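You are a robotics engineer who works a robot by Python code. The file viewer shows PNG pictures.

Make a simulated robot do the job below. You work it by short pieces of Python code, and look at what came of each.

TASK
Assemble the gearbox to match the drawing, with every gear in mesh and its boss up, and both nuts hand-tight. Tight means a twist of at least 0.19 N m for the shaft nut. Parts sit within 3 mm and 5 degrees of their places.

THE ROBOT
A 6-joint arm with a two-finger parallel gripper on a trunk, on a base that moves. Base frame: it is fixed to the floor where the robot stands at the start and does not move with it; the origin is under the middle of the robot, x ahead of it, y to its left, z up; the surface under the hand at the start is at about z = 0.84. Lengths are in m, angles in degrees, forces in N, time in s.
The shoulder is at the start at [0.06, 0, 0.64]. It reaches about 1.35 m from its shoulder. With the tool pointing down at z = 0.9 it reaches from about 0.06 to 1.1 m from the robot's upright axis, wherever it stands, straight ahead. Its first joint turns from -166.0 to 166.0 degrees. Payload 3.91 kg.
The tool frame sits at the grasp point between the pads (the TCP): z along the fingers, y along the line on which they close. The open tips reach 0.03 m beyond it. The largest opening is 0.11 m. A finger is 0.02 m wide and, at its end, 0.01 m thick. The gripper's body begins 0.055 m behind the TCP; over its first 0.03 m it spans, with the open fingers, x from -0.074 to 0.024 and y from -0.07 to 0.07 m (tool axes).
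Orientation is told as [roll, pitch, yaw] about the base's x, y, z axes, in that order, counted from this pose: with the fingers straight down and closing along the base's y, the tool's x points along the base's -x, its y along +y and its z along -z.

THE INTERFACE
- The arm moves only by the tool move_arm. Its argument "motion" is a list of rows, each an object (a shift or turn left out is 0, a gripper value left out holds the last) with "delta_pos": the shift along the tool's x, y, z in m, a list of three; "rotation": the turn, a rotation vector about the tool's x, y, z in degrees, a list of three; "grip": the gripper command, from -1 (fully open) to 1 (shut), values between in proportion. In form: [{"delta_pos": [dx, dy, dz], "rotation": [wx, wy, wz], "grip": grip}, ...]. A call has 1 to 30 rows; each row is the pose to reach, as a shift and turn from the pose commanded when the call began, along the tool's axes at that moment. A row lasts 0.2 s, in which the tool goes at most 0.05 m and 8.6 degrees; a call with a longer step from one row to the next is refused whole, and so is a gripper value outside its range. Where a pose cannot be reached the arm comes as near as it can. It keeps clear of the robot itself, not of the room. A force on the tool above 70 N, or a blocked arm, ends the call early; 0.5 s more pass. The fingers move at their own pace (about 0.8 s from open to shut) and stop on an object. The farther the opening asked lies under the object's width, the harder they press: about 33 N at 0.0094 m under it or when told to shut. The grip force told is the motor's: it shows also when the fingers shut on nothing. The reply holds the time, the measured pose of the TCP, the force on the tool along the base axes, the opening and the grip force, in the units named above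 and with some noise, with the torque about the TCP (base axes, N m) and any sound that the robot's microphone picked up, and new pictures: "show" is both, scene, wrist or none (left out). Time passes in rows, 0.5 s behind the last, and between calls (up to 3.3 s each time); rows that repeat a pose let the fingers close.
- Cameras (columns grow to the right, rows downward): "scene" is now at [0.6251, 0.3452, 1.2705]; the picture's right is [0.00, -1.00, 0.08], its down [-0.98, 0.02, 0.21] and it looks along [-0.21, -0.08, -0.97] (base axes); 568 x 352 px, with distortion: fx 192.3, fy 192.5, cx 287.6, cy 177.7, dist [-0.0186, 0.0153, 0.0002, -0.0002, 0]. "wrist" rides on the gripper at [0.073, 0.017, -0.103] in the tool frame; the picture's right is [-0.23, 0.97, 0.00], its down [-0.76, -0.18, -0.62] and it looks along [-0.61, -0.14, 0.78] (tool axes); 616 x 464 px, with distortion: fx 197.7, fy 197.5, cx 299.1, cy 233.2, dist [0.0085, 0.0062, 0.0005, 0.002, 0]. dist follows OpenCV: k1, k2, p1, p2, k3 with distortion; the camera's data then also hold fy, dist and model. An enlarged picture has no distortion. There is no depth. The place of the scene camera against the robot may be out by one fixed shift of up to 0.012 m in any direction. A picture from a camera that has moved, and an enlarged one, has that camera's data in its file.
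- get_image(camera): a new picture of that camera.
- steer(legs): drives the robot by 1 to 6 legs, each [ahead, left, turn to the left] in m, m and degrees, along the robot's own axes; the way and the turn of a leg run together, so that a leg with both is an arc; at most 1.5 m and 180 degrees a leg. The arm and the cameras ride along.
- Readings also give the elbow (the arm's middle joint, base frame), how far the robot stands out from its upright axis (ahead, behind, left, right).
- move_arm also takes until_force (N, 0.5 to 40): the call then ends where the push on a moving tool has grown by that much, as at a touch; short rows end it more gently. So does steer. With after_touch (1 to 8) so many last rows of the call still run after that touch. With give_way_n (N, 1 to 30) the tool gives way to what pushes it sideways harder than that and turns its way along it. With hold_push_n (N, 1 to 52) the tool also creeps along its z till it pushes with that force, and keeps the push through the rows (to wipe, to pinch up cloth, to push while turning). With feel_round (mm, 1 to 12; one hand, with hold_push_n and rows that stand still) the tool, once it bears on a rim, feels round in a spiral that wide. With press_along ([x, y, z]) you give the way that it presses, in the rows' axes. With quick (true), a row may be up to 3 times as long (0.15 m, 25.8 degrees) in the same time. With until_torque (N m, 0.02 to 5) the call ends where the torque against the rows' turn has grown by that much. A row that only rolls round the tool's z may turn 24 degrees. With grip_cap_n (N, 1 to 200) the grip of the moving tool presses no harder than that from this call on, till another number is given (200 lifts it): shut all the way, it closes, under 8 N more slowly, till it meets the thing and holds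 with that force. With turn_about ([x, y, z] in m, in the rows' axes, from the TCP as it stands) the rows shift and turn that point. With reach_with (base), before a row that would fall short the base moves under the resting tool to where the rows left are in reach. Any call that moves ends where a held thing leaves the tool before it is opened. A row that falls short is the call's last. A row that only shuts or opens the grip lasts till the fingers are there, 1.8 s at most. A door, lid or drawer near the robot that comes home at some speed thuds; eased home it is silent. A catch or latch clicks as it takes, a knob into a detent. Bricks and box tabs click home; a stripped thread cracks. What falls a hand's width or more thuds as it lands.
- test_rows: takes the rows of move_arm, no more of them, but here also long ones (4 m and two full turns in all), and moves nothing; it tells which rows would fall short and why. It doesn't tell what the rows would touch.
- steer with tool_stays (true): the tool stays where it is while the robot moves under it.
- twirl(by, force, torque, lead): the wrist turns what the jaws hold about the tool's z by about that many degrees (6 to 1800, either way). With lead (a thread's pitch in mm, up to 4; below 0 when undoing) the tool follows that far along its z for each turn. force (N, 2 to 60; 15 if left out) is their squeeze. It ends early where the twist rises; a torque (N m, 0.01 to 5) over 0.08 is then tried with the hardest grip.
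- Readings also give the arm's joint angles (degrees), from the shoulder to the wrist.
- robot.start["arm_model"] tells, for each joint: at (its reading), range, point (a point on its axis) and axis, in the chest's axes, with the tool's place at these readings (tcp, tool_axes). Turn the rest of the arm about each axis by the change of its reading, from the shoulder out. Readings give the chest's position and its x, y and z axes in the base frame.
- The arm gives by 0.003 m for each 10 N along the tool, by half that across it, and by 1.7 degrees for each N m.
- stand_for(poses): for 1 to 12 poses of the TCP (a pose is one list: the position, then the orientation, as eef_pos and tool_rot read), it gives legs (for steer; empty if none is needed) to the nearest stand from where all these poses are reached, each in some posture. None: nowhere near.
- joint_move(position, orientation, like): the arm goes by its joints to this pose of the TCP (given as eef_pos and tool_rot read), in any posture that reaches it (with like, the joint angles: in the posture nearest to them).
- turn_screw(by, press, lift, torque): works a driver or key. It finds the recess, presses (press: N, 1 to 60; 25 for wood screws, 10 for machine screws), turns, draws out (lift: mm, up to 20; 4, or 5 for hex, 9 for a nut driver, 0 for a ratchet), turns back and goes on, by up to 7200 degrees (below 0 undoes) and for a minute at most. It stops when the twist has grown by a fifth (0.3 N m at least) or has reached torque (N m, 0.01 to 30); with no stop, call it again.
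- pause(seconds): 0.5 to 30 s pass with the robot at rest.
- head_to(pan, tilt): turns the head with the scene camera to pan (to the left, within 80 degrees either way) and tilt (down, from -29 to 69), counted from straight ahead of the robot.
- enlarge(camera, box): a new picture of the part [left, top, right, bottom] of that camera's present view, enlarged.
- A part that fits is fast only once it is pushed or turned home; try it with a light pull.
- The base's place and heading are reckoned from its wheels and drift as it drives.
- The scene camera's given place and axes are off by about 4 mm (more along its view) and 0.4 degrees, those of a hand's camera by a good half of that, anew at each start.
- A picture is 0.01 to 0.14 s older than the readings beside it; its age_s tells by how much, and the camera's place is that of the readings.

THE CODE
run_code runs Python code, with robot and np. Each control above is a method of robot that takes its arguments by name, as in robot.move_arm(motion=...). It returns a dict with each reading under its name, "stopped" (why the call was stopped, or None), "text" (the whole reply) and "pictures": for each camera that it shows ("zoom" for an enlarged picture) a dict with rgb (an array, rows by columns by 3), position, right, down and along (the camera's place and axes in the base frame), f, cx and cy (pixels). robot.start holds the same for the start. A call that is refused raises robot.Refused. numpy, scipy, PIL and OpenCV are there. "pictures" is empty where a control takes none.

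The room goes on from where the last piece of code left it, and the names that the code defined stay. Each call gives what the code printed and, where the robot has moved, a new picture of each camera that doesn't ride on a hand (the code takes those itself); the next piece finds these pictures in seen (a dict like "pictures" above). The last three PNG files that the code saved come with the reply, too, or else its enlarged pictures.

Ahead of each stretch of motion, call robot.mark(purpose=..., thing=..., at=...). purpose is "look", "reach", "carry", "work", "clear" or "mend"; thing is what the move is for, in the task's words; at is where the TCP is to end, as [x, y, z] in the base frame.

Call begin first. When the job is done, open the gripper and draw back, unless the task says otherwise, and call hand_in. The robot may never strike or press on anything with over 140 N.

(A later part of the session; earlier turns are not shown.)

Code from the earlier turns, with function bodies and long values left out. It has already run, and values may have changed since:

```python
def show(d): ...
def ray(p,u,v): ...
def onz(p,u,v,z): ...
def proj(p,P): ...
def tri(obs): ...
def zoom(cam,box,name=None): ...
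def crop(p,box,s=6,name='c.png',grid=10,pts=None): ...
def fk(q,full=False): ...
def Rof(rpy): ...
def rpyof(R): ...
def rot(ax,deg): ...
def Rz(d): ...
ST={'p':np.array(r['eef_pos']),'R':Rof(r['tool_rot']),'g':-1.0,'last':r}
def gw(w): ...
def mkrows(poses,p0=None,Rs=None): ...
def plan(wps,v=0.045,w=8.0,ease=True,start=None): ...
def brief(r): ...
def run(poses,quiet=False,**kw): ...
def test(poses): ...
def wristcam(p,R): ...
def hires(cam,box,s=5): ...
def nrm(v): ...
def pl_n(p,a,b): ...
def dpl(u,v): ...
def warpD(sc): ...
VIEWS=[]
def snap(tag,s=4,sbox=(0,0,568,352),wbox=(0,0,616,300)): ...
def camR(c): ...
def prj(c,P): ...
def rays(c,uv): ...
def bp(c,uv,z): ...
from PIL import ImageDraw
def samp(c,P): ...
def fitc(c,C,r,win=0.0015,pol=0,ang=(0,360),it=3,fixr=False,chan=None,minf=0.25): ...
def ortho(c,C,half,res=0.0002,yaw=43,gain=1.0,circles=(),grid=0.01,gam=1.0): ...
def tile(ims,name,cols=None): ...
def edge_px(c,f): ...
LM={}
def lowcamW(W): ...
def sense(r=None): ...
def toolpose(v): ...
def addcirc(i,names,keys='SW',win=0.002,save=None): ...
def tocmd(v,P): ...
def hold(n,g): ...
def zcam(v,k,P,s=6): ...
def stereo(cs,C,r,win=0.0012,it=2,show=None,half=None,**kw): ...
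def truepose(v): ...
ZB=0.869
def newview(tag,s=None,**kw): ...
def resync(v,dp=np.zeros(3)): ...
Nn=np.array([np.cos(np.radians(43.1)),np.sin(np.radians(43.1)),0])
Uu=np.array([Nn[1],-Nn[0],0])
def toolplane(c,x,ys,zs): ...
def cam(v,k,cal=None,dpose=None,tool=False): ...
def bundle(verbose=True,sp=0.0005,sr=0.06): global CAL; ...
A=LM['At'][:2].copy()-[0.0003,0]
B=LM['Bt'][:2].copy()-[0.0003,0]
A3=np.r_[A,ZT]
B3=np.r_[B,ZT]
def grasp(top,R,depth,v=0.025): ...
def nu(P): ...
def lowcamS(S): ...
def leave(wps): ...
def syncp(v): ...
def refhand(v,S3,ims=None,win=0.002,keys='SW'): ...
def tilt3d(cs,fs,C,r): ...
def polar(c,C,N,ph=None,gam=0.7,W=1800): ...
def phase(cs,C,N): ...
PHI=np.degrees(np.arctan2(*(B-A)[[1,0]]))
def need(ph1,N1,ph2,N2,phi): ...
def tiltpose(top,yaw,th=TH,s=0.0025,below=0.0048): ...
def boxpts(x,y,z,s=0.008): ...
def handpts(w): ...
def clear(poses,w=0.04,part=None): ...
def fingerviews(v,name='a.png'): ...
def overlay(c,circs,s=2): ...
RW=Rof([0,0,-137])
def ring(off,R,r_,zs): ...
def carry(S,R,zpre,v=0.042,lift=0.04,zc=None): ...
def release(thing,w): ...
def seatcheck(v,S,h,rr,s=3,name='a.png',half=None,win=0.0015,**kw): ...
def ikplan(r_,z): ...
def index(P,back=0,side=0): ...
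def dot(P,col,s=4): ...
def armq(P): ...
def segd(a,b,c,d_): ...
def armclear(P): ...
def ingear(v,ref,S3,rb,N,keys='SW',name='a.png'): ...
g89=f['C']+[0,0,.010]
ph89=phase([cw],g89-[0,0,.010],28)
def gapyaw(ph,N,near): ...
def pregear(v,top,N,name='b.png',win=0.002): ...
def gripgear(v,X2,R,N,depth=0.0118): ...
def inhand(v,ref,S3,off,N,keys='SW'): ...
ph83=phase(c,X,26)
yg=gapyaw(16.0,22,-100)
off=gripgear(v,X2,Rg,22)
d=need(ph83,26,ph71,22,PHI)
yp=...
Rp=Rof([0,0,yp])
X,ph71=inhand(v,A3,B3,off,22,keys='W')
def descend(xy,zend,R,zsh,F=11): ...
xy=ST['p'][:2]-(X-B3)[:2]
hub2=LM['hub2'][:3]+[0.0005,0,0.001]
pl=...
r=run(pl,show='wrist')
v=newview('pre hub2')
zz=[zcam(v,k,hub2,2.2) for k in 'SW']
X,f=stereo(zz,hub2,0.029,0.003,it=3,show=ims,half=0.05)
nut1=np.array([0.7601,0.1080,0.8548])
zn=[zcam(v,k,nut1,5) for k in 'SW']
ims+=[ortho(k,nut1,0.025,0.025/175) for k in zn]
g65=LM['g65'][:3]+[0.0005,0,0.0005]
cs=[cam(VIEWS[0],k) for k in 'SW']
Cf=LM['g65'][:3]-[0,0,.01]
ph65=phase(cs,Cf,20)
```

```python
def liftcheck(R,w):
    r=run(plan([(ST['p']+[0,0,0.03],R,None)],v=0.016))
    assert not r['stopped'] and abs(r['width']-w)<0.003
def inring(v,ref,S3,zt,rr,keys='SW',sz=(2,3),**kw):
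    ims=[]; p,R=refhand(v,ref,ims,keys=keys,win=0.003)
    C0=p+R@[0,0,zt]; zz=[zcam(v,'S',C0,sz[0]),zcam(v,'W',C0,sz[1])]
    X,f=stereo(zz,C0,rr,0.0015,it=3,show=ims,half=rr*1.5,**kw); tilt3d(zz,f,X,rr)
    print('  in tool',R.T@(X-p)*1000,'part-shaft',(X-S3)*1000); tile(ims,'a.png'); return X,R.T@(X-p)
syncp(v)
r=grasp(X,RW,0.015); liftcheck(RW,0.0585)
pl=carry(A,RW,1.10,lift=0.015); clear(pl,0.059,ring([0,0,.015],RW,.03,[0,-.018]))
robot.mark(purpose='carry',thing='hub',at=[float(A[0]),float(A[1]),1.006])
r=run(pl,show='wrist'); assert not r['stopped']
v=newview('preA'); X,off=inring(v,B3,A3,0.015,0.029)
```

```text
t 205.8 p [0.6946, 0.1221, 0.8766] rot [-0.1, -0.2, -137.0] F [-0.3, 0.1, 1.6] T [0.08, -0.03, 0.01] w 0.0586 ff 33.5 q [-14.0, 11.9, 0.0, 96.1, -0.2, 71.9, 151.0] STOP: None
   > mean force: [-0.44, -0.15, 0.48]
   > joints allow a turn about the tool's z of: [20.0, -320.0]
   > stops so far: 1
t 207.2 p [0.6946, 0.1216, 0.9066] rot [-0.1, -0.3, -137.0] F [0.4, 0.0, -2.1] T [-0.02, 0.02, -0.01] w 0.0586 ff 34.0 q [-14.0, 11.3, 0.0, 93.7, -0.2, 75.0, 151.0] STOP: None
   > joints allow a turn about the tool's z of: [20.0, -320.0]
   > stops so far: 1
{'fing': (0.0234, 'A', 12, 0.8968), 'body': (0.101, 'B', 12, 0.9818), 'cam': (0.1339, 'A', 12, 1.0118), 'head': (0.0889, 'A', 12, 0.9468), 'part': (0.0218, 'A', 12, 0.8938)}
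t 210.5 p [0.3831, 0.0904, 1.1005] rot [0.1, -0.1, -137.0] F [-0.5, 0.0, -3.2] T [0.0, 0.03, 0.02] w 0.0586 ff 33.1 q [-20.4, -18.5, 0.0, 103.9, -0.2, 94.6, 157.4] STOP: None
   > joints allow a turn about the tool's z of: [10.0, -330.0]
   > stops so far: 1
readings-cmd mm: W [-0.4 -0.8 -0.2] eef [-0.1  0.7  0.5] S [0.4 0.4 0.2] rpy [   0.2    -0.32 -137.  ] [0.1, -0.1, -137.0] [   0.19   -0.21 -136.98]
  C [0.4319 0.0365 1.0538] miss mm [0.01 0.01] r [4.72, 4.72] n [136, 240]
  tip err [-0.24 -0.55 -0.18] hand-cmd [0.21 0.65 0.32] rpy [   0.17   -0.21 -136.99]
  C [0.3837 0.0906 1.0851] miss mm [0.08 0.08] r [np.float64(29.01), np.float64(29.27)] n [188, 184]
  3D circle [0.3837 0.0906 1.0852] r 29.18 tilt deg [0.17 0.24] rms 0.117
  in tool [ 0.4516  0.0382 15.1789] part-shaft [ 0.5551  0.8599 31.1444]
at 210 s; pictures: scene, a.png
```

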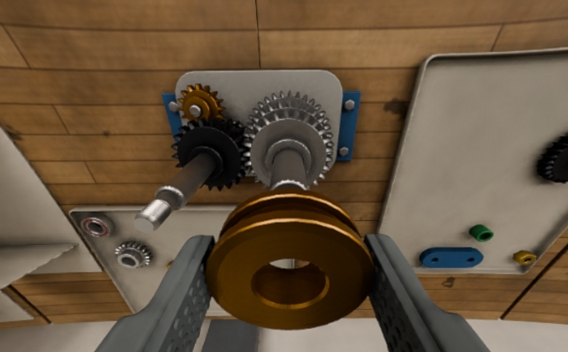

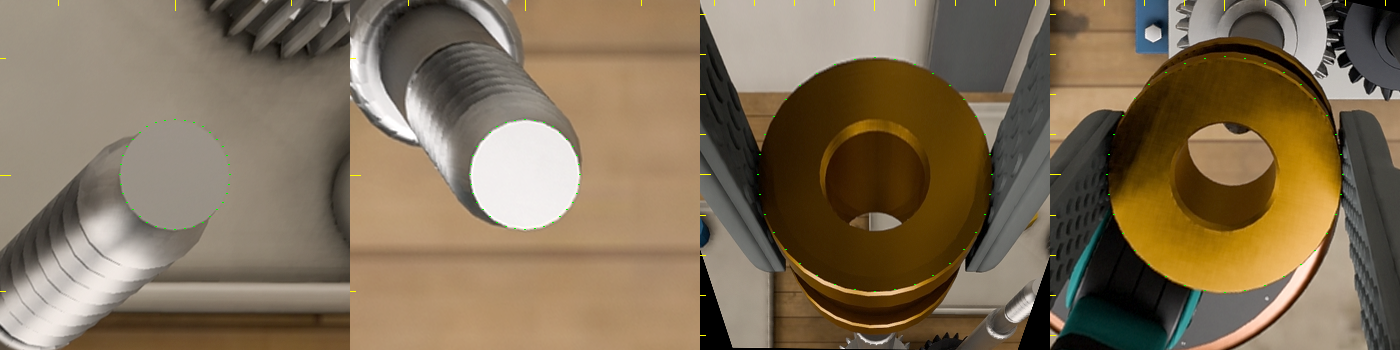

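```python
xy=ST['p'][:2]-(X-A3)[:2]
r=descend(xy,1.0065,RW,1.0625)
assert not r['stopped'] or r['eef_pos'][2]<1.009
ST['R']=RW.copy()
v=release('hub',0.068)
X,c=seatcheck(v,A,0.122,0.029,s=1.8)
assert abs(X[2]-ZB-0.122)<0.002
sl2=LM['sl2'][:3]+[0,0.0003,0.0003]; Rg=Rof([0,0,-97])
robot.mark(purpose='reach',thing='sleeve',at=[float(sl2[0]),float(sl2[1]),0.88])
pl=leave([([0.367,0.165,1.125],Rof([0,0,-128]),gw(0.055)),([0.297,0.425,1.03],Rof([0,0,-102]),gw(0.04)),(sl2+[0,0,0.066],Rg,gw(0.04))])
clear(pl[3:],0.068); test(pl)
r=run(pl,show='wrist'); assert not r['stopped']
v=newview('pre sl2'); ims=[]
zz=[zcam(v,k,sl2,4) for k in 'SW']
X,f=stereo(zz,sl2,0.0137,0.003,it=3,show=ims,half=0.03); tile(ims,'b.png'); print(X-truepose(v)[0])
dp=v['dpose'].copy(); V5=snap('pre sl2',3,sbox=(0,60,568,352),wbox=(0,20,616,300)); V5['dpose']=dp
tile([ortho(cam(V5,k),np.array([0.285,0.545,0.8548]),(0.15,0.08),0.0003,gam=.8) for k in 'SW'],'c.png',1)
```

```text
t 214.8 p [0.3823, 0.0889, 1.0069] rot [0.1, -0.1, -137.0] F [0.4, 0.5, -2.7] T [-0.02, -0.03, -0.02] w 0.0586 ff 32.8 q [-20.3, -19.4, 0.0, 114.4, -0.2, 85.0, 157.4] STOP: None
   > joints allow a turn about the tool's z of: [10.0, -330.0]
   > stops so far: 1
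t 215.4 p [0.3825, 0.0884, 1.007] rot [0.0, -0.1, -137.0] F [0.6, 0.1, -0.5] T [0.01, -0.01, -0.01] w 0.0682 ff 0.1 q [-20.2, -19.4, 0.0, 114.3, -0.2, 85.0, 157.3] STOP: None
   > mean force: [0.02, -0.12, -1.06]
   > joints allow a turn about the tool's z of: [10.0, -330.0]
   > stops so far: 1
readings-cmd mm: W [ 0.8 -1.2 -0.2] eef [-0.1 -0.4  0.5] S [ 0.4 -0.1  0.3] rpy [   0.17   -0.23 -136.96] [0.0, -0.1, -137.0] [   0.18   -0.21 -136.99]
  C [0.3832 0.0891 0.9911] miss mm [0.06 0.06] r [np.float64(29.02), np.float64(29.17)] n [154, 166]
  seat error mm [ 0.06 -0.59  0.13]
{'fing': (0.0386, 'A', 0, 0.897), 'body': (0.1224, 'A', 2, 0.982), 'cam': (0.1632, 'A', 0, 1.012), 'head': (0.0923, 'A', 1, 0.9469)}
15 every row is in reach
t 219.3 p [0.2807, 0.4881, 0.9276] rot [0.0, -0.2, -97.3] F [-0.3, 0.0, 0.4] T [0.0, 0.0, -0.01] w 0.0399 ff 0.0 q [-63.3, 1.1, 0.0, 104.0, -0.2, 74.9, 160.7] STOP: None
   > joints allow a turn about the tool's z of: [10.0, -330.0]
   > stops so far: 1
readings-cmd mm: W [ 1.2  0.7 -2. ] eef [0.9 1.  0.6] S [ 0.8  0.7 -0.8] rpy [  0.08  -0.25 -97.24] [0.0, -0.2, -97.3] [  0.1   -0.3  -97.26]
  C [0.2802 0.4879 0.8615] miss mm [0.03 0.03] r [np.float64(13.88), np.float64(13.59)] n [201, 199]
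[-0.0006  0.     -0.0648]
snap 5 pre sl2 28.6 s [0.2729 0.4282 0.9533] [0.307  0.5585 1.0277]
at 219 s; pictures: scene, a.png, b.png, c.png
```

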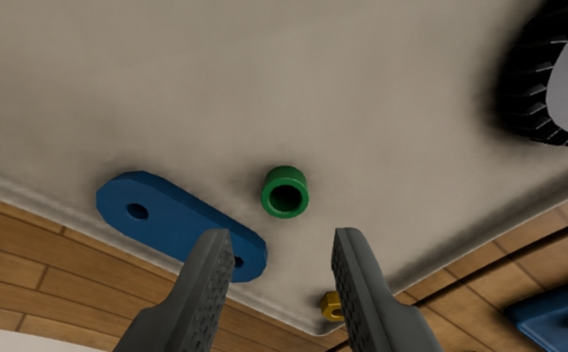

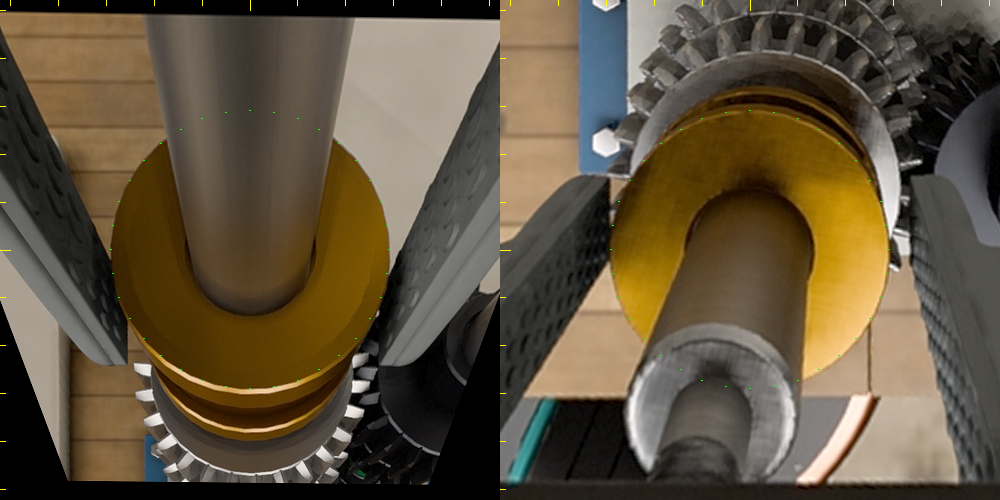

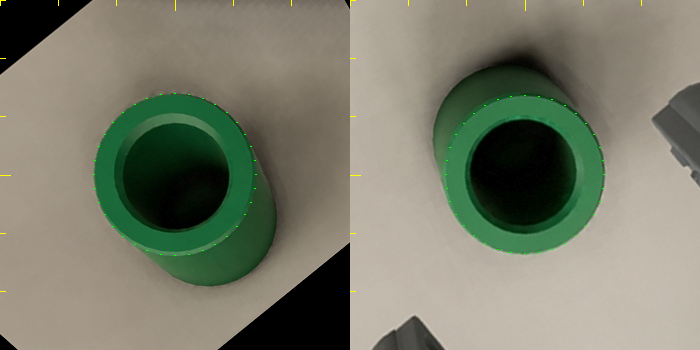

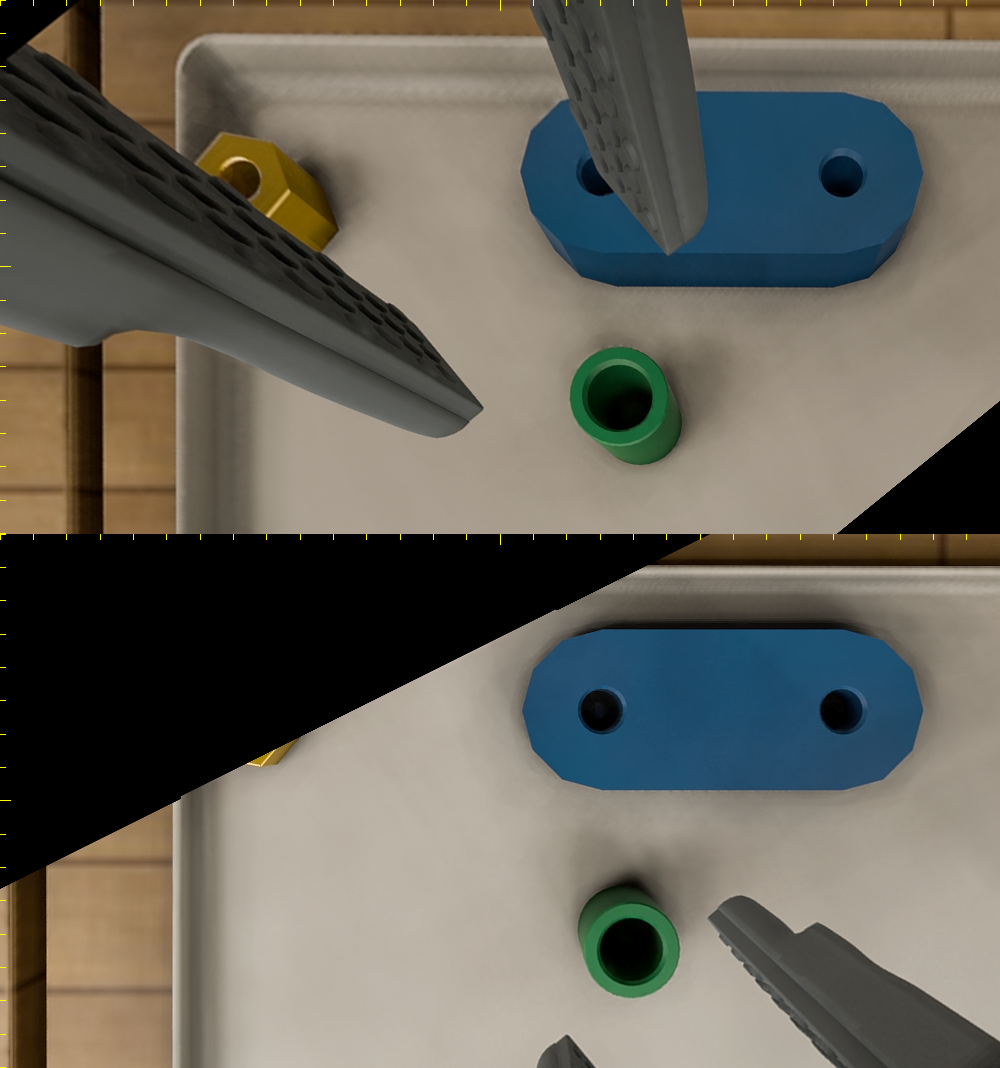

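```python
syncp(v); ST['R']=Rof([0.1,-0.15,-97.1])
r=grasp(X,Rg,0.012); liftcheck(Rg,0.027)
pl=carry(B,RW,1.102,lift=0.015); clear(pl,0.028,ring([0,0,.018],RW,.014,[0,-.018]))
robot.mark(purpose='carry',thing='sleeve',at=[float(B[0]),float(B[1]),1.009])
r=run(pl,show='wrist'); assert not r['stopped']
v=newview('preB'); X,off=inring(v,A3,B3,0.018,0.0137,sz=(3.5,6))
```

```text
t 220.9 p [0.2789, 0.4879, 0.879] rot [-0.1, -0.1, -97.0] F [0.5, -0.4, 0.1] T [0.01, 0.01, -0.02] w 0.0265 ff 32.4 q [-63.3, 2.0, 0.0, 108.0, 0.1, 69.8, 160.3] STOP: None
   > mean force: [-0.05, -0.09, -0.18]
   > joints allow a turn about the tool's z of: [10.0, -330.0]
   > stops so far: 1
t 222.0 p [0.2797, 0.4869, 0.9098] rot [-0.1, -0.1, -97.0] F [1.2, 0.1, -0.2] T [0.02, 0.04, -0.01] w 0.0265 ff 32.8 q [-63.3, 1.3, 0.0, 105.6, 0.0, 72.9, 160.3] STOP: None
   > joints allow a turn about the tool's z of: [10.0, -330.0]
   > stops so far: 1
{'fing': (0.0187, 'B', 15, 0.9018), 'body': (0.103, 'B', 15, 0.9868), 'cam': (0.1366, 'B', 15, 1.0168), 'head': (0.0922, 'B', 15, 0.9517), 'part': (0.013, 'B', 15, 0.8958)}
t 225.9 p [0.4316, 0.0351, 1.1036] rot [0.1, 0.2, -136.6] F [-0.3, 0.6, -0.9] T [0.0, 0.01, -0.01] w 0.0262 ff 32.9 q [-11.2, -15.5, 0.0, 101.4, 0.0, 93.9, 147.9] STOP: None
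   > joints allow a turn about the tool's z of: [20.0, -320.0]
   > stops so far: 1
readings-cmd mm: W [-0.3 -1.7  0.6] eef [-0.6 -1.9  1.6] S [-0.  -1.1  0.5] rpy [   0.1     0.01 -136.62] [0.1, 0.2, -136.6] [   0.11    0.03 -136.64]
  C [0.3832 0.0889 1.0546] miss mm [0.02 0.02] r [4.72, 4.72] n [216, 240]
  tip err [ 0.04 -0.79  0.61] hand-cmd [-0.35 -0.81  0.29] rpy [   0.1     0.08 -136.62]
  C [0.4321 0.0364 1.0829] miss mm [0.01 0.01] r [np.float64(13.5), np.float64(13.82)] n [186, 199]
  3D circle [0.4321 0.0364 1.0829] r 13.71 tilt deg [0.59 0.56] rms 0.099
  in tool [ 0.2912  0.0179 19.3781] part-shaft [-0.078  -0.626  28.9122]
at 226 s; pictures: scene, a.png
```

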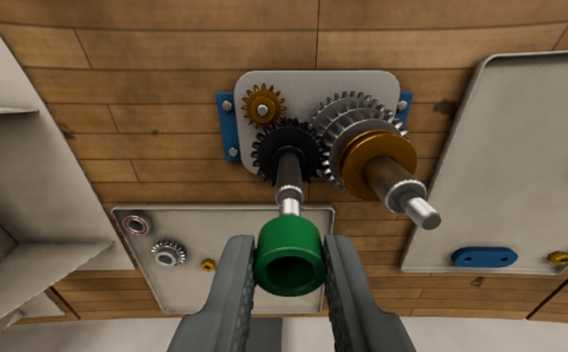

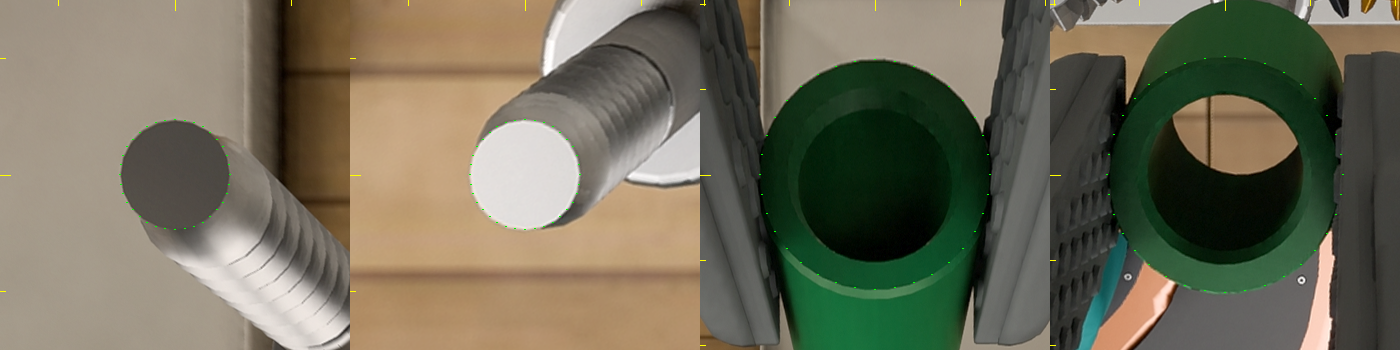

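```python
xy=ST['p'][:2]-(X-B3)[:2]
r=descend(xy,1.0105,RW,1.0665)
assert not r['stopped'] or r['eef_pos'][2]<1.013
ST['R']=RW.copy()
v=release('sleeve',0.037)
X,c=seatcheck(v,B,0.122,0.0137,s=3.5)
assert abs(X[2]-ZB-0.122)<0.002
yg=gapyaw(1.6,20,-135); Rg=Rof([0,0,yg]); print(yg)
robot.mark(purpose='reach',thing='65 mm gear',at=[float(g65[0]),float(g65[1]),0.875])
pl=leave([([0.505,0.036,1.125],RW,gw(0.055)),([0.735,0.031,1.03],Rg,gw(0.076)),(g65+[0,0,0.055],Rg,gw(0.076))]); clear(pl[3:],0.06); test(pl)
r=run(pl,show='wrist'); assert not r['stopped']
v=newview('pre g65'); X2,ph65=pregear(v,g65,20,win=0.003)
```

```text
t 230.1 p [0.4325, 0.037, 1.0113] rot [0.1, 0.3, -136.6] F [1.6, -0.8, 0.8] T [-0.04, -0.05, -0.02] w 0.0262 ff 32.8 q [-11.4, -16.2, 0.0, 111.5, 0.0, 84.4, 148.0] STOP: None
   > joints allow a turn about the tool's z of: [20.0, -320.0]
   > stops so far: 1
t 230.7 p [0.431, 0.0374, 1.0099] rot [0.1, 0.0, -137.2] F [-0.1, -0.1, -0.9] T [-0.02, -0.02, 0.03] w 0.0377 ff 0.1 q [-11.4, -16.2, 0.0, 111.6, 0.0, 84.4, 148.5] STOP: None
   > mean force: [0.75, 0.07, 0.11]
   > joints allow a turn about the tool's z of: [20.0, -320.0]
   > stops so far: 1
readings-cmd mm: W [-1.1 -1.9 -0.5] eef [-1.2 -0.3 -0.6] S [-0.7 -0.6 -0.3] rpy [   0.2     0.05 -137.05] [0.1, 0.0, -137.2] [   0.14    0.05 -137.09]
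  C [0.4317 0.0364 0.9916] miss mm [0.03 0.03] r [np.float64(13.42), np.float64(13.69)] n [125, 140]
  seat error mm [-0.47 -0.68  0.58]
-133.4
{'fing': (0.043, 'B', 0, 0.8921), 'body': (0.1204, 'B', 2, 0.9771), 'cam': (0.1711, 'B', 0, 1.0071), 'head': (0.0911, 'B', 1, 0.942)}
14 every row is in reach
t 234.1 p [0.7791, 0.0303, 0.9235] rot [-0.1, 0.0, -133.2] F [-0.6, 0.1, 0.7] T [0.0, -0.03, 0.0] w 0.0755 ff 0.1 q [-5.7, 17.6, 0.0, 83.5, 0.0, 78.7, 138.9] STOP: None
   > joints allow a turn about the tool's z of: [30.0, -310.0]
   > stops so far: 1
readings-cmd mm: W [ 0.6 -1.6 -0.1] eef [-0.8  0.7  1.4] S [-0.4  0.1  0.3] rpy [  -0.13   -0.08 -133.08] [-0.1, 0.0, -133.2] [  -0.01   -0.07 -133.1 ]
  C [0.7804 0.0294 0.8571] miss mm [0.09 0.09] r [np.float64(26.12), np.float64(26.07)] n [142, 206]
  phase 2.1 [np.float64(1.8), np.float64(2.1)] pitch 18.0
  rel [  0.7556   0.059  -65.5733]
at 234 s; pictures: scene, a.png, b.png, c.png
```

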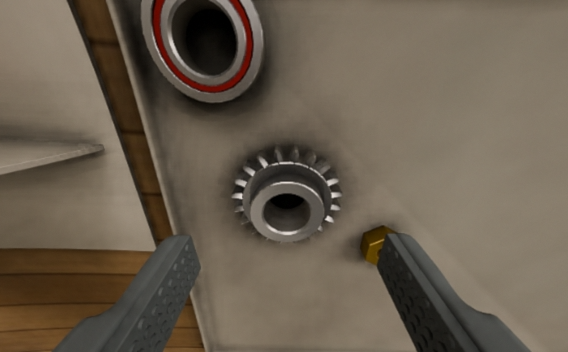

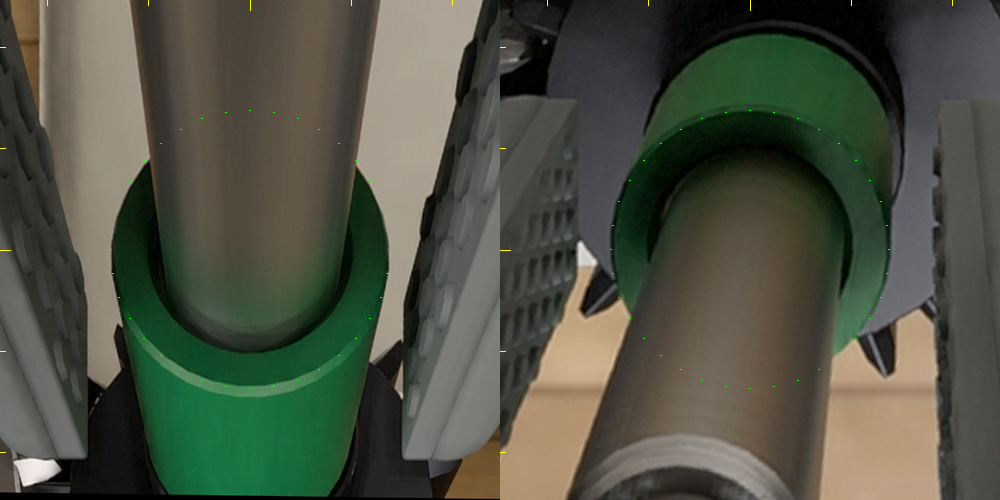

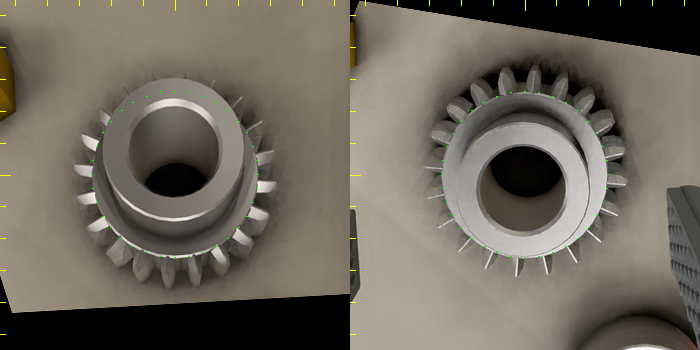

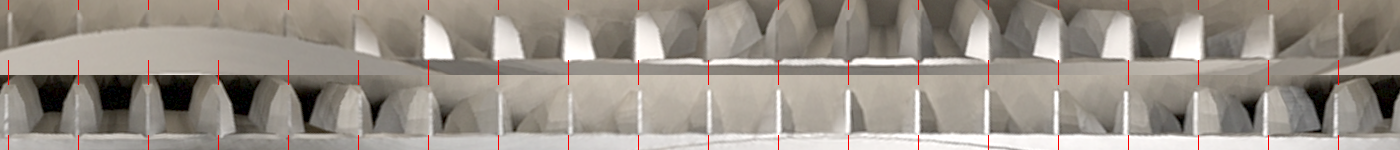

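```python
off=gripgear(v,X2,Rg,20)
assert abs(off[2]-0.0182)<0.002
pl=carry(A,Rg,1.10,v=0.04,lift=0.015); clear(pl,0.065,ring(off,Rg,.033,[0,-.014]))
robot.mark(purpose='carry',thing='65 mm gear',at=[float(A[0]),float(A[1]),1.024])
r=run(pl,show='wrist'); assert not r['stopped']
v=newview('preA'); X,ph65=inhand(v,B3,A3,off,20,keys='SW')
```

```text
t 236.2 p [0.7796, 0.0291, 0.8762] rot [-0.1, 0.0, -133.2] F [-0.9, 1.5, 1.4] T [-0.02, -0.06, 0.01] w 0.0642 ff 33.2 q [-5.7, 18.4, 0.0, 87.3, 0.0, 74.1, 138.9] STOP: None
   > mean force: [0.03, -0.07, 0.54]
   > joints allow a turn about the tool's z of: [30.0, -310.0]
   > stops so far: 1
t 237.2 p [0.7817, 0.0288, 0.9035] rot [-0.1, -0.1, -133.2] F [1.2, -0.6, -1.9] T [-0.02, 0.0, -0.06] w 0.0642 ff 32.6 q [-5.7, 17.9, 0.0, 84.9, 0.0, 77.0, 138.9] STOP: None
   > joints allow a turn about the tool's z of: [30.0, -310.0]
   > stops so far: 1
readings-cmd mm: W [ 0.  -0.8 -1.8] eef [ 1.3 -0.6 -1.8] S [ 0.  -0.1 -1.4] rpy [  -0.1    -0.13 -133.06] [-0.1, -0.1, -133.2] [  -0.02   -0.14 -133.11]
  C [0.7805 0.0284 0.8858] miss mm [0.06 0.06] r [np.float64(26.0), np.float64(25.78)] n [113, 167]
  3D circle [0.7805 0.0285 0.8859] r 25.85 tilt deg [-0.49 -0.4 ] rms 0.104
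  face in tool [-0.5686  0.0423 17.8001]
{'fing': (0.0251, 'B', 14, 0.8965), 'body': (0.101, 'B', 14, 0.9815), 'cam': (0.1339, 'A', 14, 1.0115), 'head': (0.0889, 'A', 14, 0.9464), 'part': (0.0245, 'A', 14, 0.8947)}
t 240.8 p [0.3817, 0.0895, 1.1003] rot [-0.1, -0.1, -133.2] F [-0.3, 0.3, -2.8] T [0.0, -0.02, 0.02] w 0.0642 ff 33.0 q [-20.2, -18.7, 0.0, 104.1, 0.0, 94.7, 153.3] STOP: None
   > joints allow a turn about the tool's z of: [10.0, -320.0]
   > stops so far: 1
readings-cmd mm: W [-0.4 -1.2 -1.6] eef [-1.5 -0.2  0.3] S [-0.8 -0.6  0.3] rpy [  -0.06   -0.11 -133.09] [-0.1, -0.1, -133.2] [  -0.05   -0.14 -133.12]
  C [0.4323 0.0368 1.0534] miss mm [0.02 0.02] r [4.72, 4.72] n [125, 240]
  tip err [ 0.14 -0.22 -0.59] hand-cmd [-1.02 -0.45  0.25] rpy [  -0.07   -0.12 -133.14]
  C [0.3818 0.0888 1.0825] miss mm [0.06 0.06] r [np.float64(26.05), np.float64(25.79)] n [131, 175]
  3D circle [0.3817 0.0888 1.0824] r 25.84 tilt deg [-0.04 -0.44] rms 0.158
  phase 2.1 [np.float64(3.0), np.float64(1.8)] pitch 18.0
  face in tool [-0.5307  0.0387 17.7345] part-shaft [-1.3921 -0.8723 28.5152]
at 241 s; pictures: scene, a.png, c.png
```

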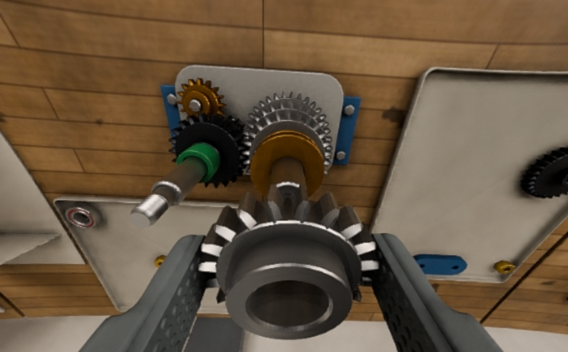

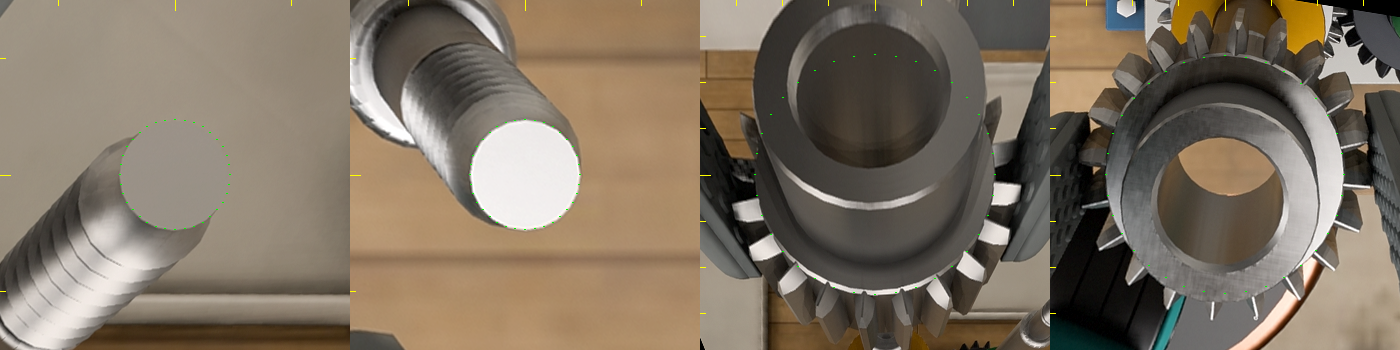

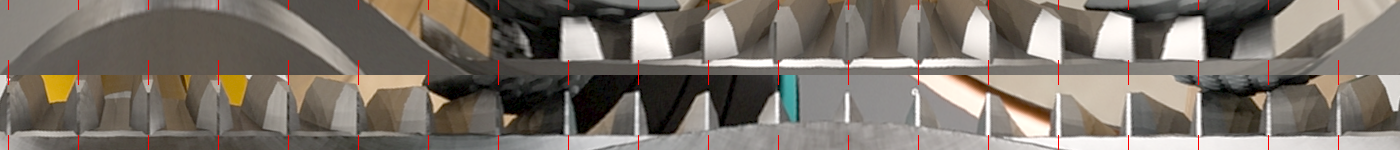

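```python
xy=ST['p'][:2]-(X-A3)[:2]
r=descend(xy,1.0228,Rg,1.061)
assert not r['stopped'] or r['eef_pos'][2]<1.026
ST['R']=Rg.copy()
v=release('65 mm gear',0.073)
X,c=seatcheck(v,A,0.136,0.026,s=1.7,half=0.05)
ph65=phase(c,X,20); tile([polar(k,X,20,ph65) for k in c],'d.png',1)
assert abs(X[2]-ZB-0.136)<0.002
yg=gapyaw(ph89,28,-72); Rg=Rof([0,0,yg]); print(yg); top=g89.copy()
robot.mark(purpose='reach',thing='89 mm gear',at=[float(top[0]),float(top[1]),0.875])
pl=leave([([0.335,0.155,1.125],Rof([0,0,-118]),gw(0.085)),([0.16,0.385,1.03],Rof([0,0,yg-6]),gw(0.099)),(top+[0,0,0.055],Rg,gw(0.099))]); clear(pl[2:],0.085); test(pl)
r=run(pl,show='wrist'); assert not r['stopped']
v=newview('pre g89'); X2,ph89=pregear(v,top,28,win=0.003)
```

```text
t 244.5 p [0.3841, 0.0887, 1.0237] rot [-0.1, -0.1, -133.2] F [-2.2, -2.9, 1.3] T [-0.02, -0.05, -0.01] w 0.0642 ff 32.8 q [-20.3, -19.2, 0.0, 112.6, 0.0, 86.7, 153.5] STOP: None
   > joints allow a turn about the tool's z of: [10.0, -320.0]
   > stops so far: 1
t 245.5 p [0.3836, 0.0889, 1.0238] rot [-0.1, -0.1, -133.2] F [0.2, 0.4, 0.2] T [-0.05, -0.03, 0.03] w 0.0729 ff 0.0 q [-20.3, -19.3, 0.0, 112.6, 0.0, 86.7, 153.4] STOP: None
   > mean force: [-0.04, -0.3, -0.65]
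   > joints allow a turn about the tool's z of: [10.0, -320.0]
   > stops so far: 1
readings-cmd mm: W [-3.5 -0.5 -0. ] eef [-1.  -1.7  1. ] S [-1.5 -0.5  0.3] rpy [  -0.11   -0.1  -133.1 ] [-0.1, -0.1, -133.2] [  -0.07   -0.15 -133.11]
  C [0.3831 0.0895 1.0055] miss mm [0.06 0.06] r [np.float64(25.88), np.float64(26.04)] n [122, 162]
  seat error mm [-0.07 -0.18  0.5 ]
  phase 1.8 [np.float64(1.8), np.float64(1.8)] pitch 18.0
-66.85714285714285
{'fing': (0.0325, 'A', 0, 0.8918), 'body': (0.1155, 'A', 0, 0.9768), 'cam': (0.1494, 'A', 0, 1.0068), 'head': (0.0988, 'A', 0, 0.9417)}
15 every row is in reach
t 249.1 p [0.1189, 0.4359, 0.9208] rot [0.2, -0.2, -66.6] F [0.1, -1.2, -0.9] T [0.0, 0.0, -0.01] w 0.0983 ff 0.1 q [-77.5, -8.8, 0.0, 114.7, -0.3, 74.1, 144.4] STOP: None
   > joints allow a turn about the tool's z of: [20.0, -310.0]
   > stops so far: 1
readings-cmd mm: W [-0.4 -0.3 -0.6] eef [-0.3 -0.2 -1. ] S [-0.6  0.1 -0.9] rpy [  0.21  -0.23 -66.61] [0.2, -0.2, -66.6] [  0.2   -0.29 -66.67]
  C [0.1197 0.4364 0.8569] miss mm [0.06 0.06] r [np.float64(38.18), np.float64(38.09)] n [186, 214]
  phase 4.5 [np.float64(4.5), np.float64(4.29)] pitch 12.86
  rel [  0.9154   0.3778 -64.0793]
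at 249 s; pictures: scene, d.png, b.png, c.png
```

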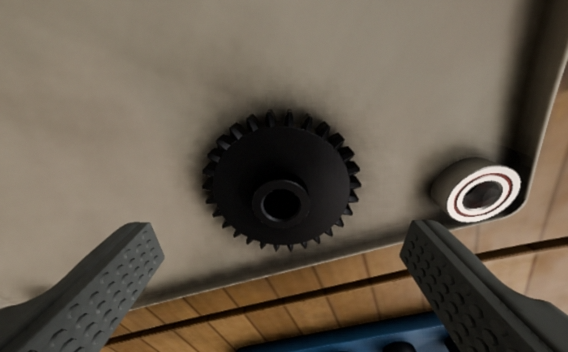

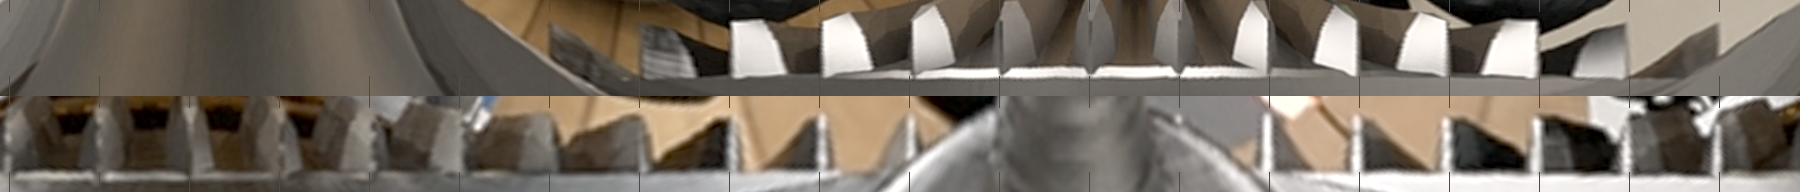

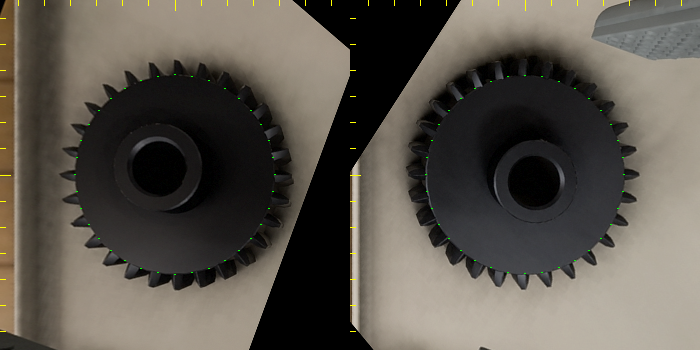

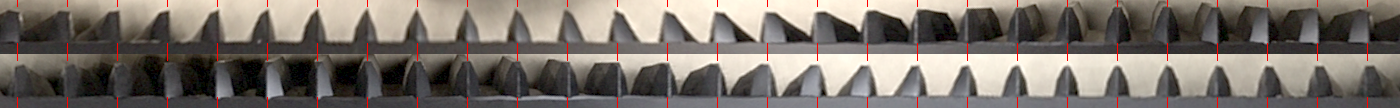

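```python
sb2=np.array([0.0150,0.3945,0.8565]); zz=[zcam(v,k,sb2,3) for k in 'SW']
tile([ortho(k,np.r_[sb2[:2],z],0.045,0.0002,gam=.8) for z in (0.8565,0.851) for k in zz],'d.png',2)
f=fitc(zz[0],sb2,0.0144,0.002,chan=(1,-.5,-.5),pol=-1); print('sb2',f['C'],f['r'],f['n']); sb2=f['C']
off=gripgear(v,X2,Rg,28)
assert abs(off[2]-0.0182)<0.002
d=need(ph65,20,4.4,28,PHI); yp=yg+d
if yp>-68: yp-=360/28
print('turn',d,'yaw',yp); Rp=Rof([0,0,yp])
pl=carry(B,Rp,1.10,v=0.038,lift=0.015); clear(pl,0.089,ring(off,Rp,.045,[0,-.014])); clear([(np.r_[B,1.023],Rp,0)],0.098)
robot.mark(purpose='carry',thing='89 mm gear',at=[float(B[0]),float(B[1]),1.024])
r=run(pl,show='wrist'); assert not r['stopped']
v=newview('preB'); X,ph89=inhand(v,A3,B3,off,28,keys='W')
print('turn',need(ph65,20,ph89,28,PHI))
```

```text
sb2 [0.015  0.3935 0.8565] 0.014408689936302805 240
t 251.2 p [0.1198, 0.4362, 0.8744] rot [0.1, -0.3, -66.7] F [0.7, -0.9, -0.7] T [0.16, -0.26, -0.06] w 0.0885 ff 32.8 q [-77.4, -7.5, 0.0, 118.4, -0.3, 69.2, 144.3] STOP: None
   > mean force: [-0.18, -0.73, 0.66]
   > joints allow a turn about the tool's z of: [20.0, -310.0]
   > stops so far: 1
t 252.3 p [0.1193, 0.4372, 0.9053] rot [0.0, -0.2, -66.8] F [-0.3, -0.6, -5.4] T [-0.04, -0.01, -0.01] w 0.0885 ff 32.7 q [-77.4, -8.3, 0.0, 115.9, -0.2, 72.5, 144.2] STOP: None
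   > joints allow a turn about the tool's z of: [20.0, -310.0]
   > stops so far: 1
readings-cmd mm: W [0.3 0.6 0.1] eef [-0.4  0.9  0.2] S [ 0.3  0.9 -0.1] rpy [  0.01  -0.28 -66.71] [0.0, -0.2, -66.8] [  0.04  -0.3  -66.7 ]
  C [0.1199 0.4371 0.8873] miss mm [0.03 0.03] r [np.float64(38.08), np.float64(37.99)] n [186, 179]
  3D circle [0.1199 0.4371 0.8873] r 37.94 tilt deg [0.06 0.07] rms 0.123
  face in tool [-0.0123  0.0236 17.848 ]
turn -2.8142914783947504 yaw -69.6714343355376
{'fing': (0.039, 'B', 17, 0.8958), 'body': (0.101, 'B', 17, 0.9808), 'cam': (0.1316, 'A', 17, 1.0108), 'head': (0.0904, 'B', 17, 0.9457), 'part': (0.0203, 'A', 17, 0.8939)}
{'fing': (0.04, 'B', 0, 0.993), 'body': (0.024, 'B', 0, 1.078), 'cam': (0.0554, 'A', 0, 1.108), 'head': (0.0221, 'B', 0, 1.0429)}
t 256.4 p [0.431, 0.0378, 1.0996] rot [0.0, -0.1, -69.2] F [-0.3, 0.1, -5.6] T [0.0, 0.02, 0.0] w 0.0885 ff 32.4 q [-11.6, -15.6, 0.0, 101.7, -0.1, 93.7, 80.8] STOP: None
   > joints allow a turn about the tool's z of: [90.0, -250.0]
   > stops so far: 1
readings-cmd mm: W [-0.9 -0.7 -0.7] eef [-1.2  0.8 -0.4] S [-0.2  0.9 -0.2] rpy [  0.03  -0.22 -69.21] [0.0, -0.1, -69.2] [  0.04  -0.2  -69.26]
  n 233
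  tip err [-0.28 -0.69  0.  ] hand-cmd [-0.45  1.   -0.44] rpy [  0.02  -0.17 -69.22]
  C [0.4317 0.038  1.0818] miss mm [0.07 0.07] r [np.float64(37.88), np.float64(37.9)] n [201, 177]
  3D circle [0.4318 0.038  1.0817] r 37.91 tilt deg [0.1  0.09] rms 0.135
  phase 1.5 [np.float64(1.5), np.float64(1.5)] pitch 12.86
  face in tool [-0.0189  0.004  17.7939] part-shaft [-0.4128  0.9404 27.7615]
turn 0.08570852160529187
at 256 s; pictures: scene, d.png, a.png, c.png
```

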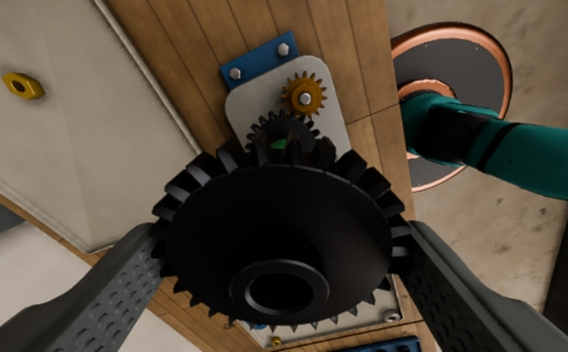

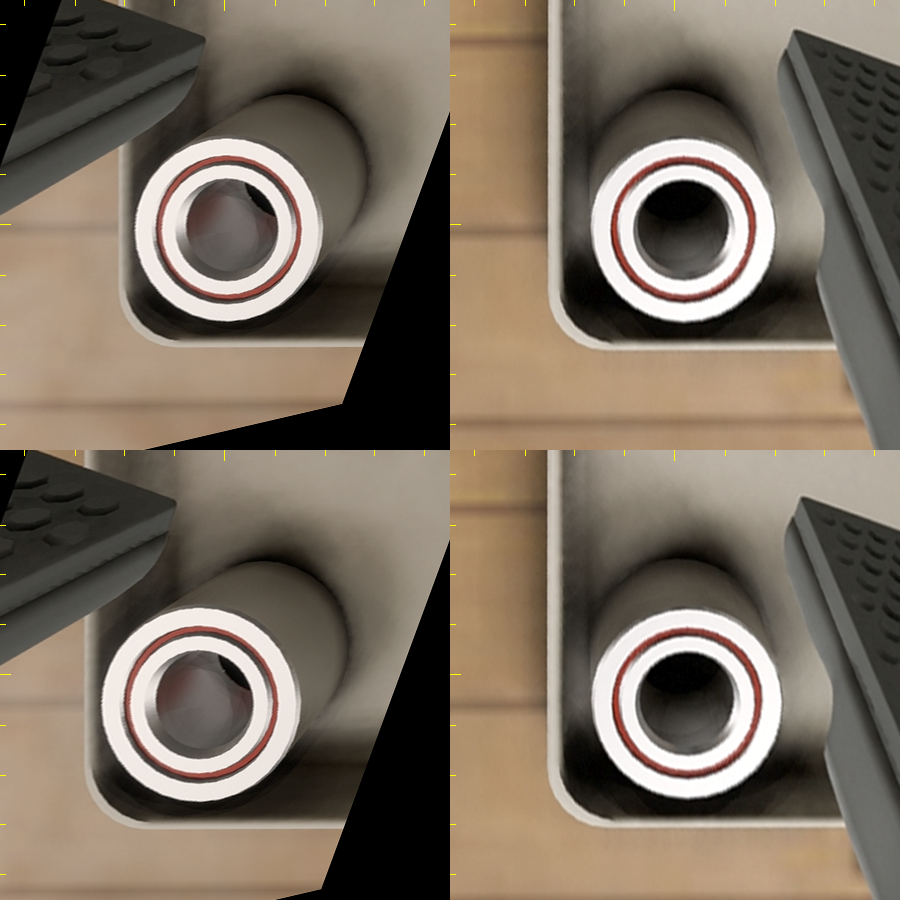

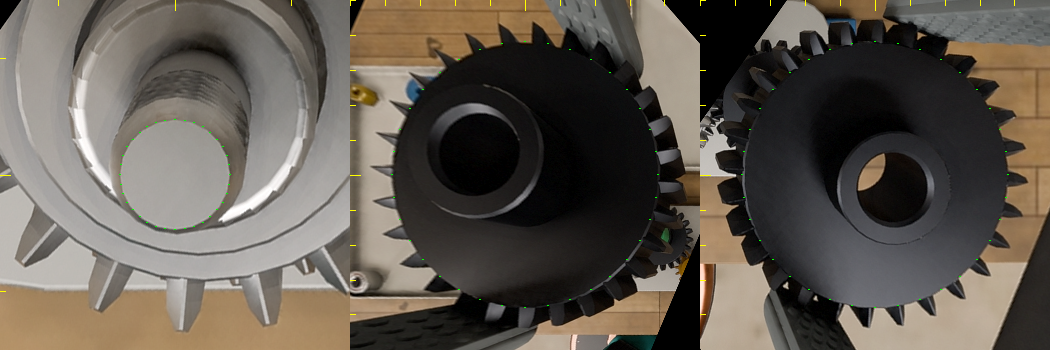

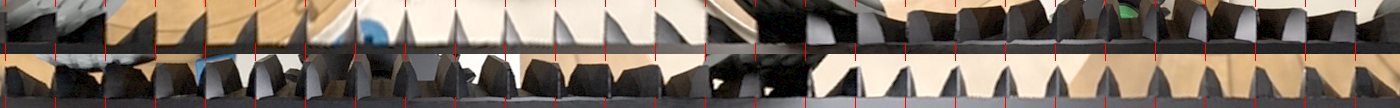

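```python
xy=ST['p'][:2]-(X-B3)[:2]
r=descend(xy,1.0233,Rp,1.061)
assert not r['stopped'] or r['eef_pos'][2]<1.026
ST['R']=Rp.copy()
v=release('89 mm gear',0.097)
X,c=seatcheck(v,B,0.136,0.038,s=1.4,half=0.075)
```

```text
t 260.1 p [0.4336, 0.0361, 1.0259] rot [0.0, -0.1, -69.2] F [-4.1, 4.3, -3.7] T [0.03, 0.0, 0.03] w 0.0885 ff 33.8 q [-11.3, -16.1, 0.0, 110.1, 0.0, 85.9, 80.6] STOP: None
   > joints allow a turn about the tool's z of: [90.0, -250.0]
   > stops so far: 1
t 261.5 p [0.4338, 0.0359, 1.0263] rot [0.0, -0.1, -69.2] F [-0.1, -0.3, -0.2] T [0.02, 0.01, 0.01] w 0.0963 ff 0.1 q [-11.4, -16.1, 0.0, 110.0, -0.1, 86.0, 80.7] STOP: None
   > mean force: [-0.41, 0.33, -1.83]
   > joints allow a turn about the tool's z of: [90.0, -250.0]
   > stops so far: 1
readings-cmd mm: W [ 1.2 -1.   2.2] eef [ 1.2 -0.2  3. ] S [0.3 0.7 1.1] rpy [ -0.09  -0.23 -69.34] [0.0, -0.1, -69.2] [ -0.01  -0.18 -69.28]
  C [0.4332 0.0361 1.0058] miss mm [0.16 0.16] r [np.float64(38.32), np.float64(37.95)] n [163, 155]
  seat error mm [ 1.05 -0.94  0.79]
at 262 s; pictures: scene, a.png
```

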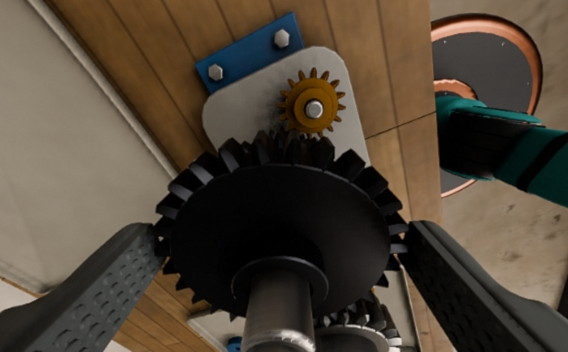

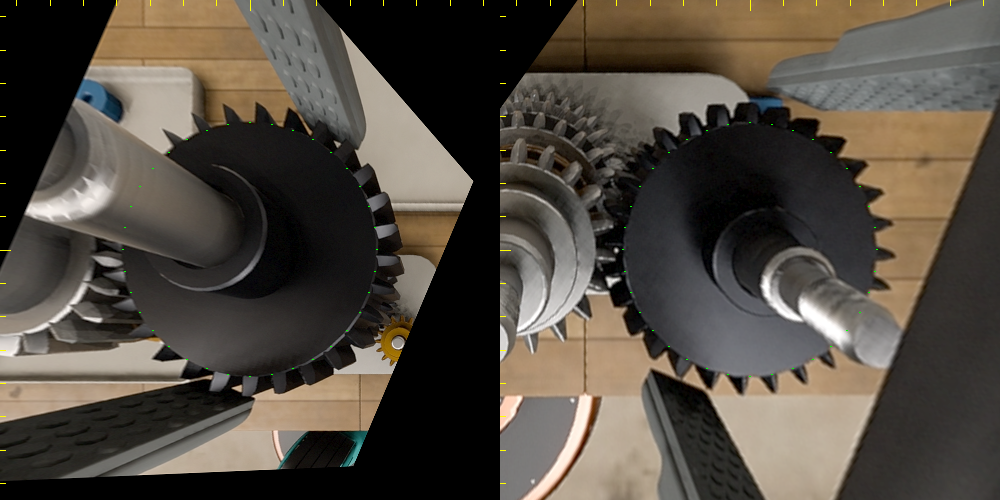

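```python
syncp(v); ST['R']=Rof([0,-0.2,yp+0.25])
yg=-2.; Rg=Rof([0,0,yg]); sh=np.array([np.cos(np.radians(yg)),np.sin(np.radians(yg)),0]); top=np.array([0.0153,0.3933,0.8568])
robot.mark(purpose='reach',thing='small ball bearing',at=[float(top[0]),float(top[1]),0.879])
pl=leave([([0.35,0.125,1.125],Rof([0,0,-56]),gw(0.085)),([0.075,0.355,1.03],Rof([0,0,-9]),gw(0.045)),(top+sh*0.0055+[0,0,0.055],Rg,gw(0.0415))]); clear(pl[2:],0.09); test(pl)
r=run(pl,show='wrist'); assert not r['stopped']
v=newview('pre sb2'); ims=[]
zz=[zcam(v,'S',top,2.5),zcam(v,'W',top,4)]
X,f=stereo(zz,top-[0,0,.0005],0.0144,0.002,it=3,chan=(1,-.5,-.5),pol=-1); print(X-truepose(v)[0])
def footprint(im,C_,half,res,P,yaw,w):
    d=ImageDraw.Draw(im); R=Rof([0,0,yaw])
    for s in (1,-1):
        pts=[P+R@np.array([x,s*y,0]) for x,y in((-.0096,w/2),(.0096,w/2),(.0096,w/2+.0103),(-.0096,w/2+.0103),(-.0096,w/2))]
        d.line([(((q-C_)@Uu+half)/res,(half-(q-C_)@Nn)/res) for q in pts],fill=(0,255,0))
    return im
Cr=np.r_[X[:2],0.851]
tile([footprint(ortho(k,Cr,0.045,0.00015,gam=.7),Cr,0.045,0.00015,Cr+sh*0.0055,yg,r['width']) for k in zz],'a.png')
```

```text
{'fing': (0.0445, 'A', 0, 0.8818), 'body': (0.1167, 'A', 0, 0.9668), 'cam': (0.1466, 'A', 0, 0.9968), 'head': (0.0884, 'B', 1, 0.9317)}
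17 every row is in reach
t 265.6 p [0.02, 0.394, 0.912] rot [0.4, 0.2, -2.5] F [1.1, -0.3, 0.5] T [-0.01, -0.02, 0.02] w 0.0413 ff 0.0 q [-88.6, -14.0, 0.0, 120.2, 0.1, 73.4, 91.0] STOP: None
   > joints allow a turn about the tool's z of: [80.0, -260.0]
   > stops so far: 1
readings-cmd mm: W [0.2 1.7 1.1] eef [-0.8  0.9  0.2] S [0.4 1.4 0.2] rpy [ 0.41  0.03 -2.37] [0.4, 0.2, -2.5] [ 0.41  0.08 -2.39]
  C [0.0153 0.3936 0.8573] miss mm [0. 0.] r [np.float64(14.38), np.float64(14.31)] n [240, 240]
[-0.0054 -0.0009 -0.055 ]
at 266 s; pictures: scene, a.png
```

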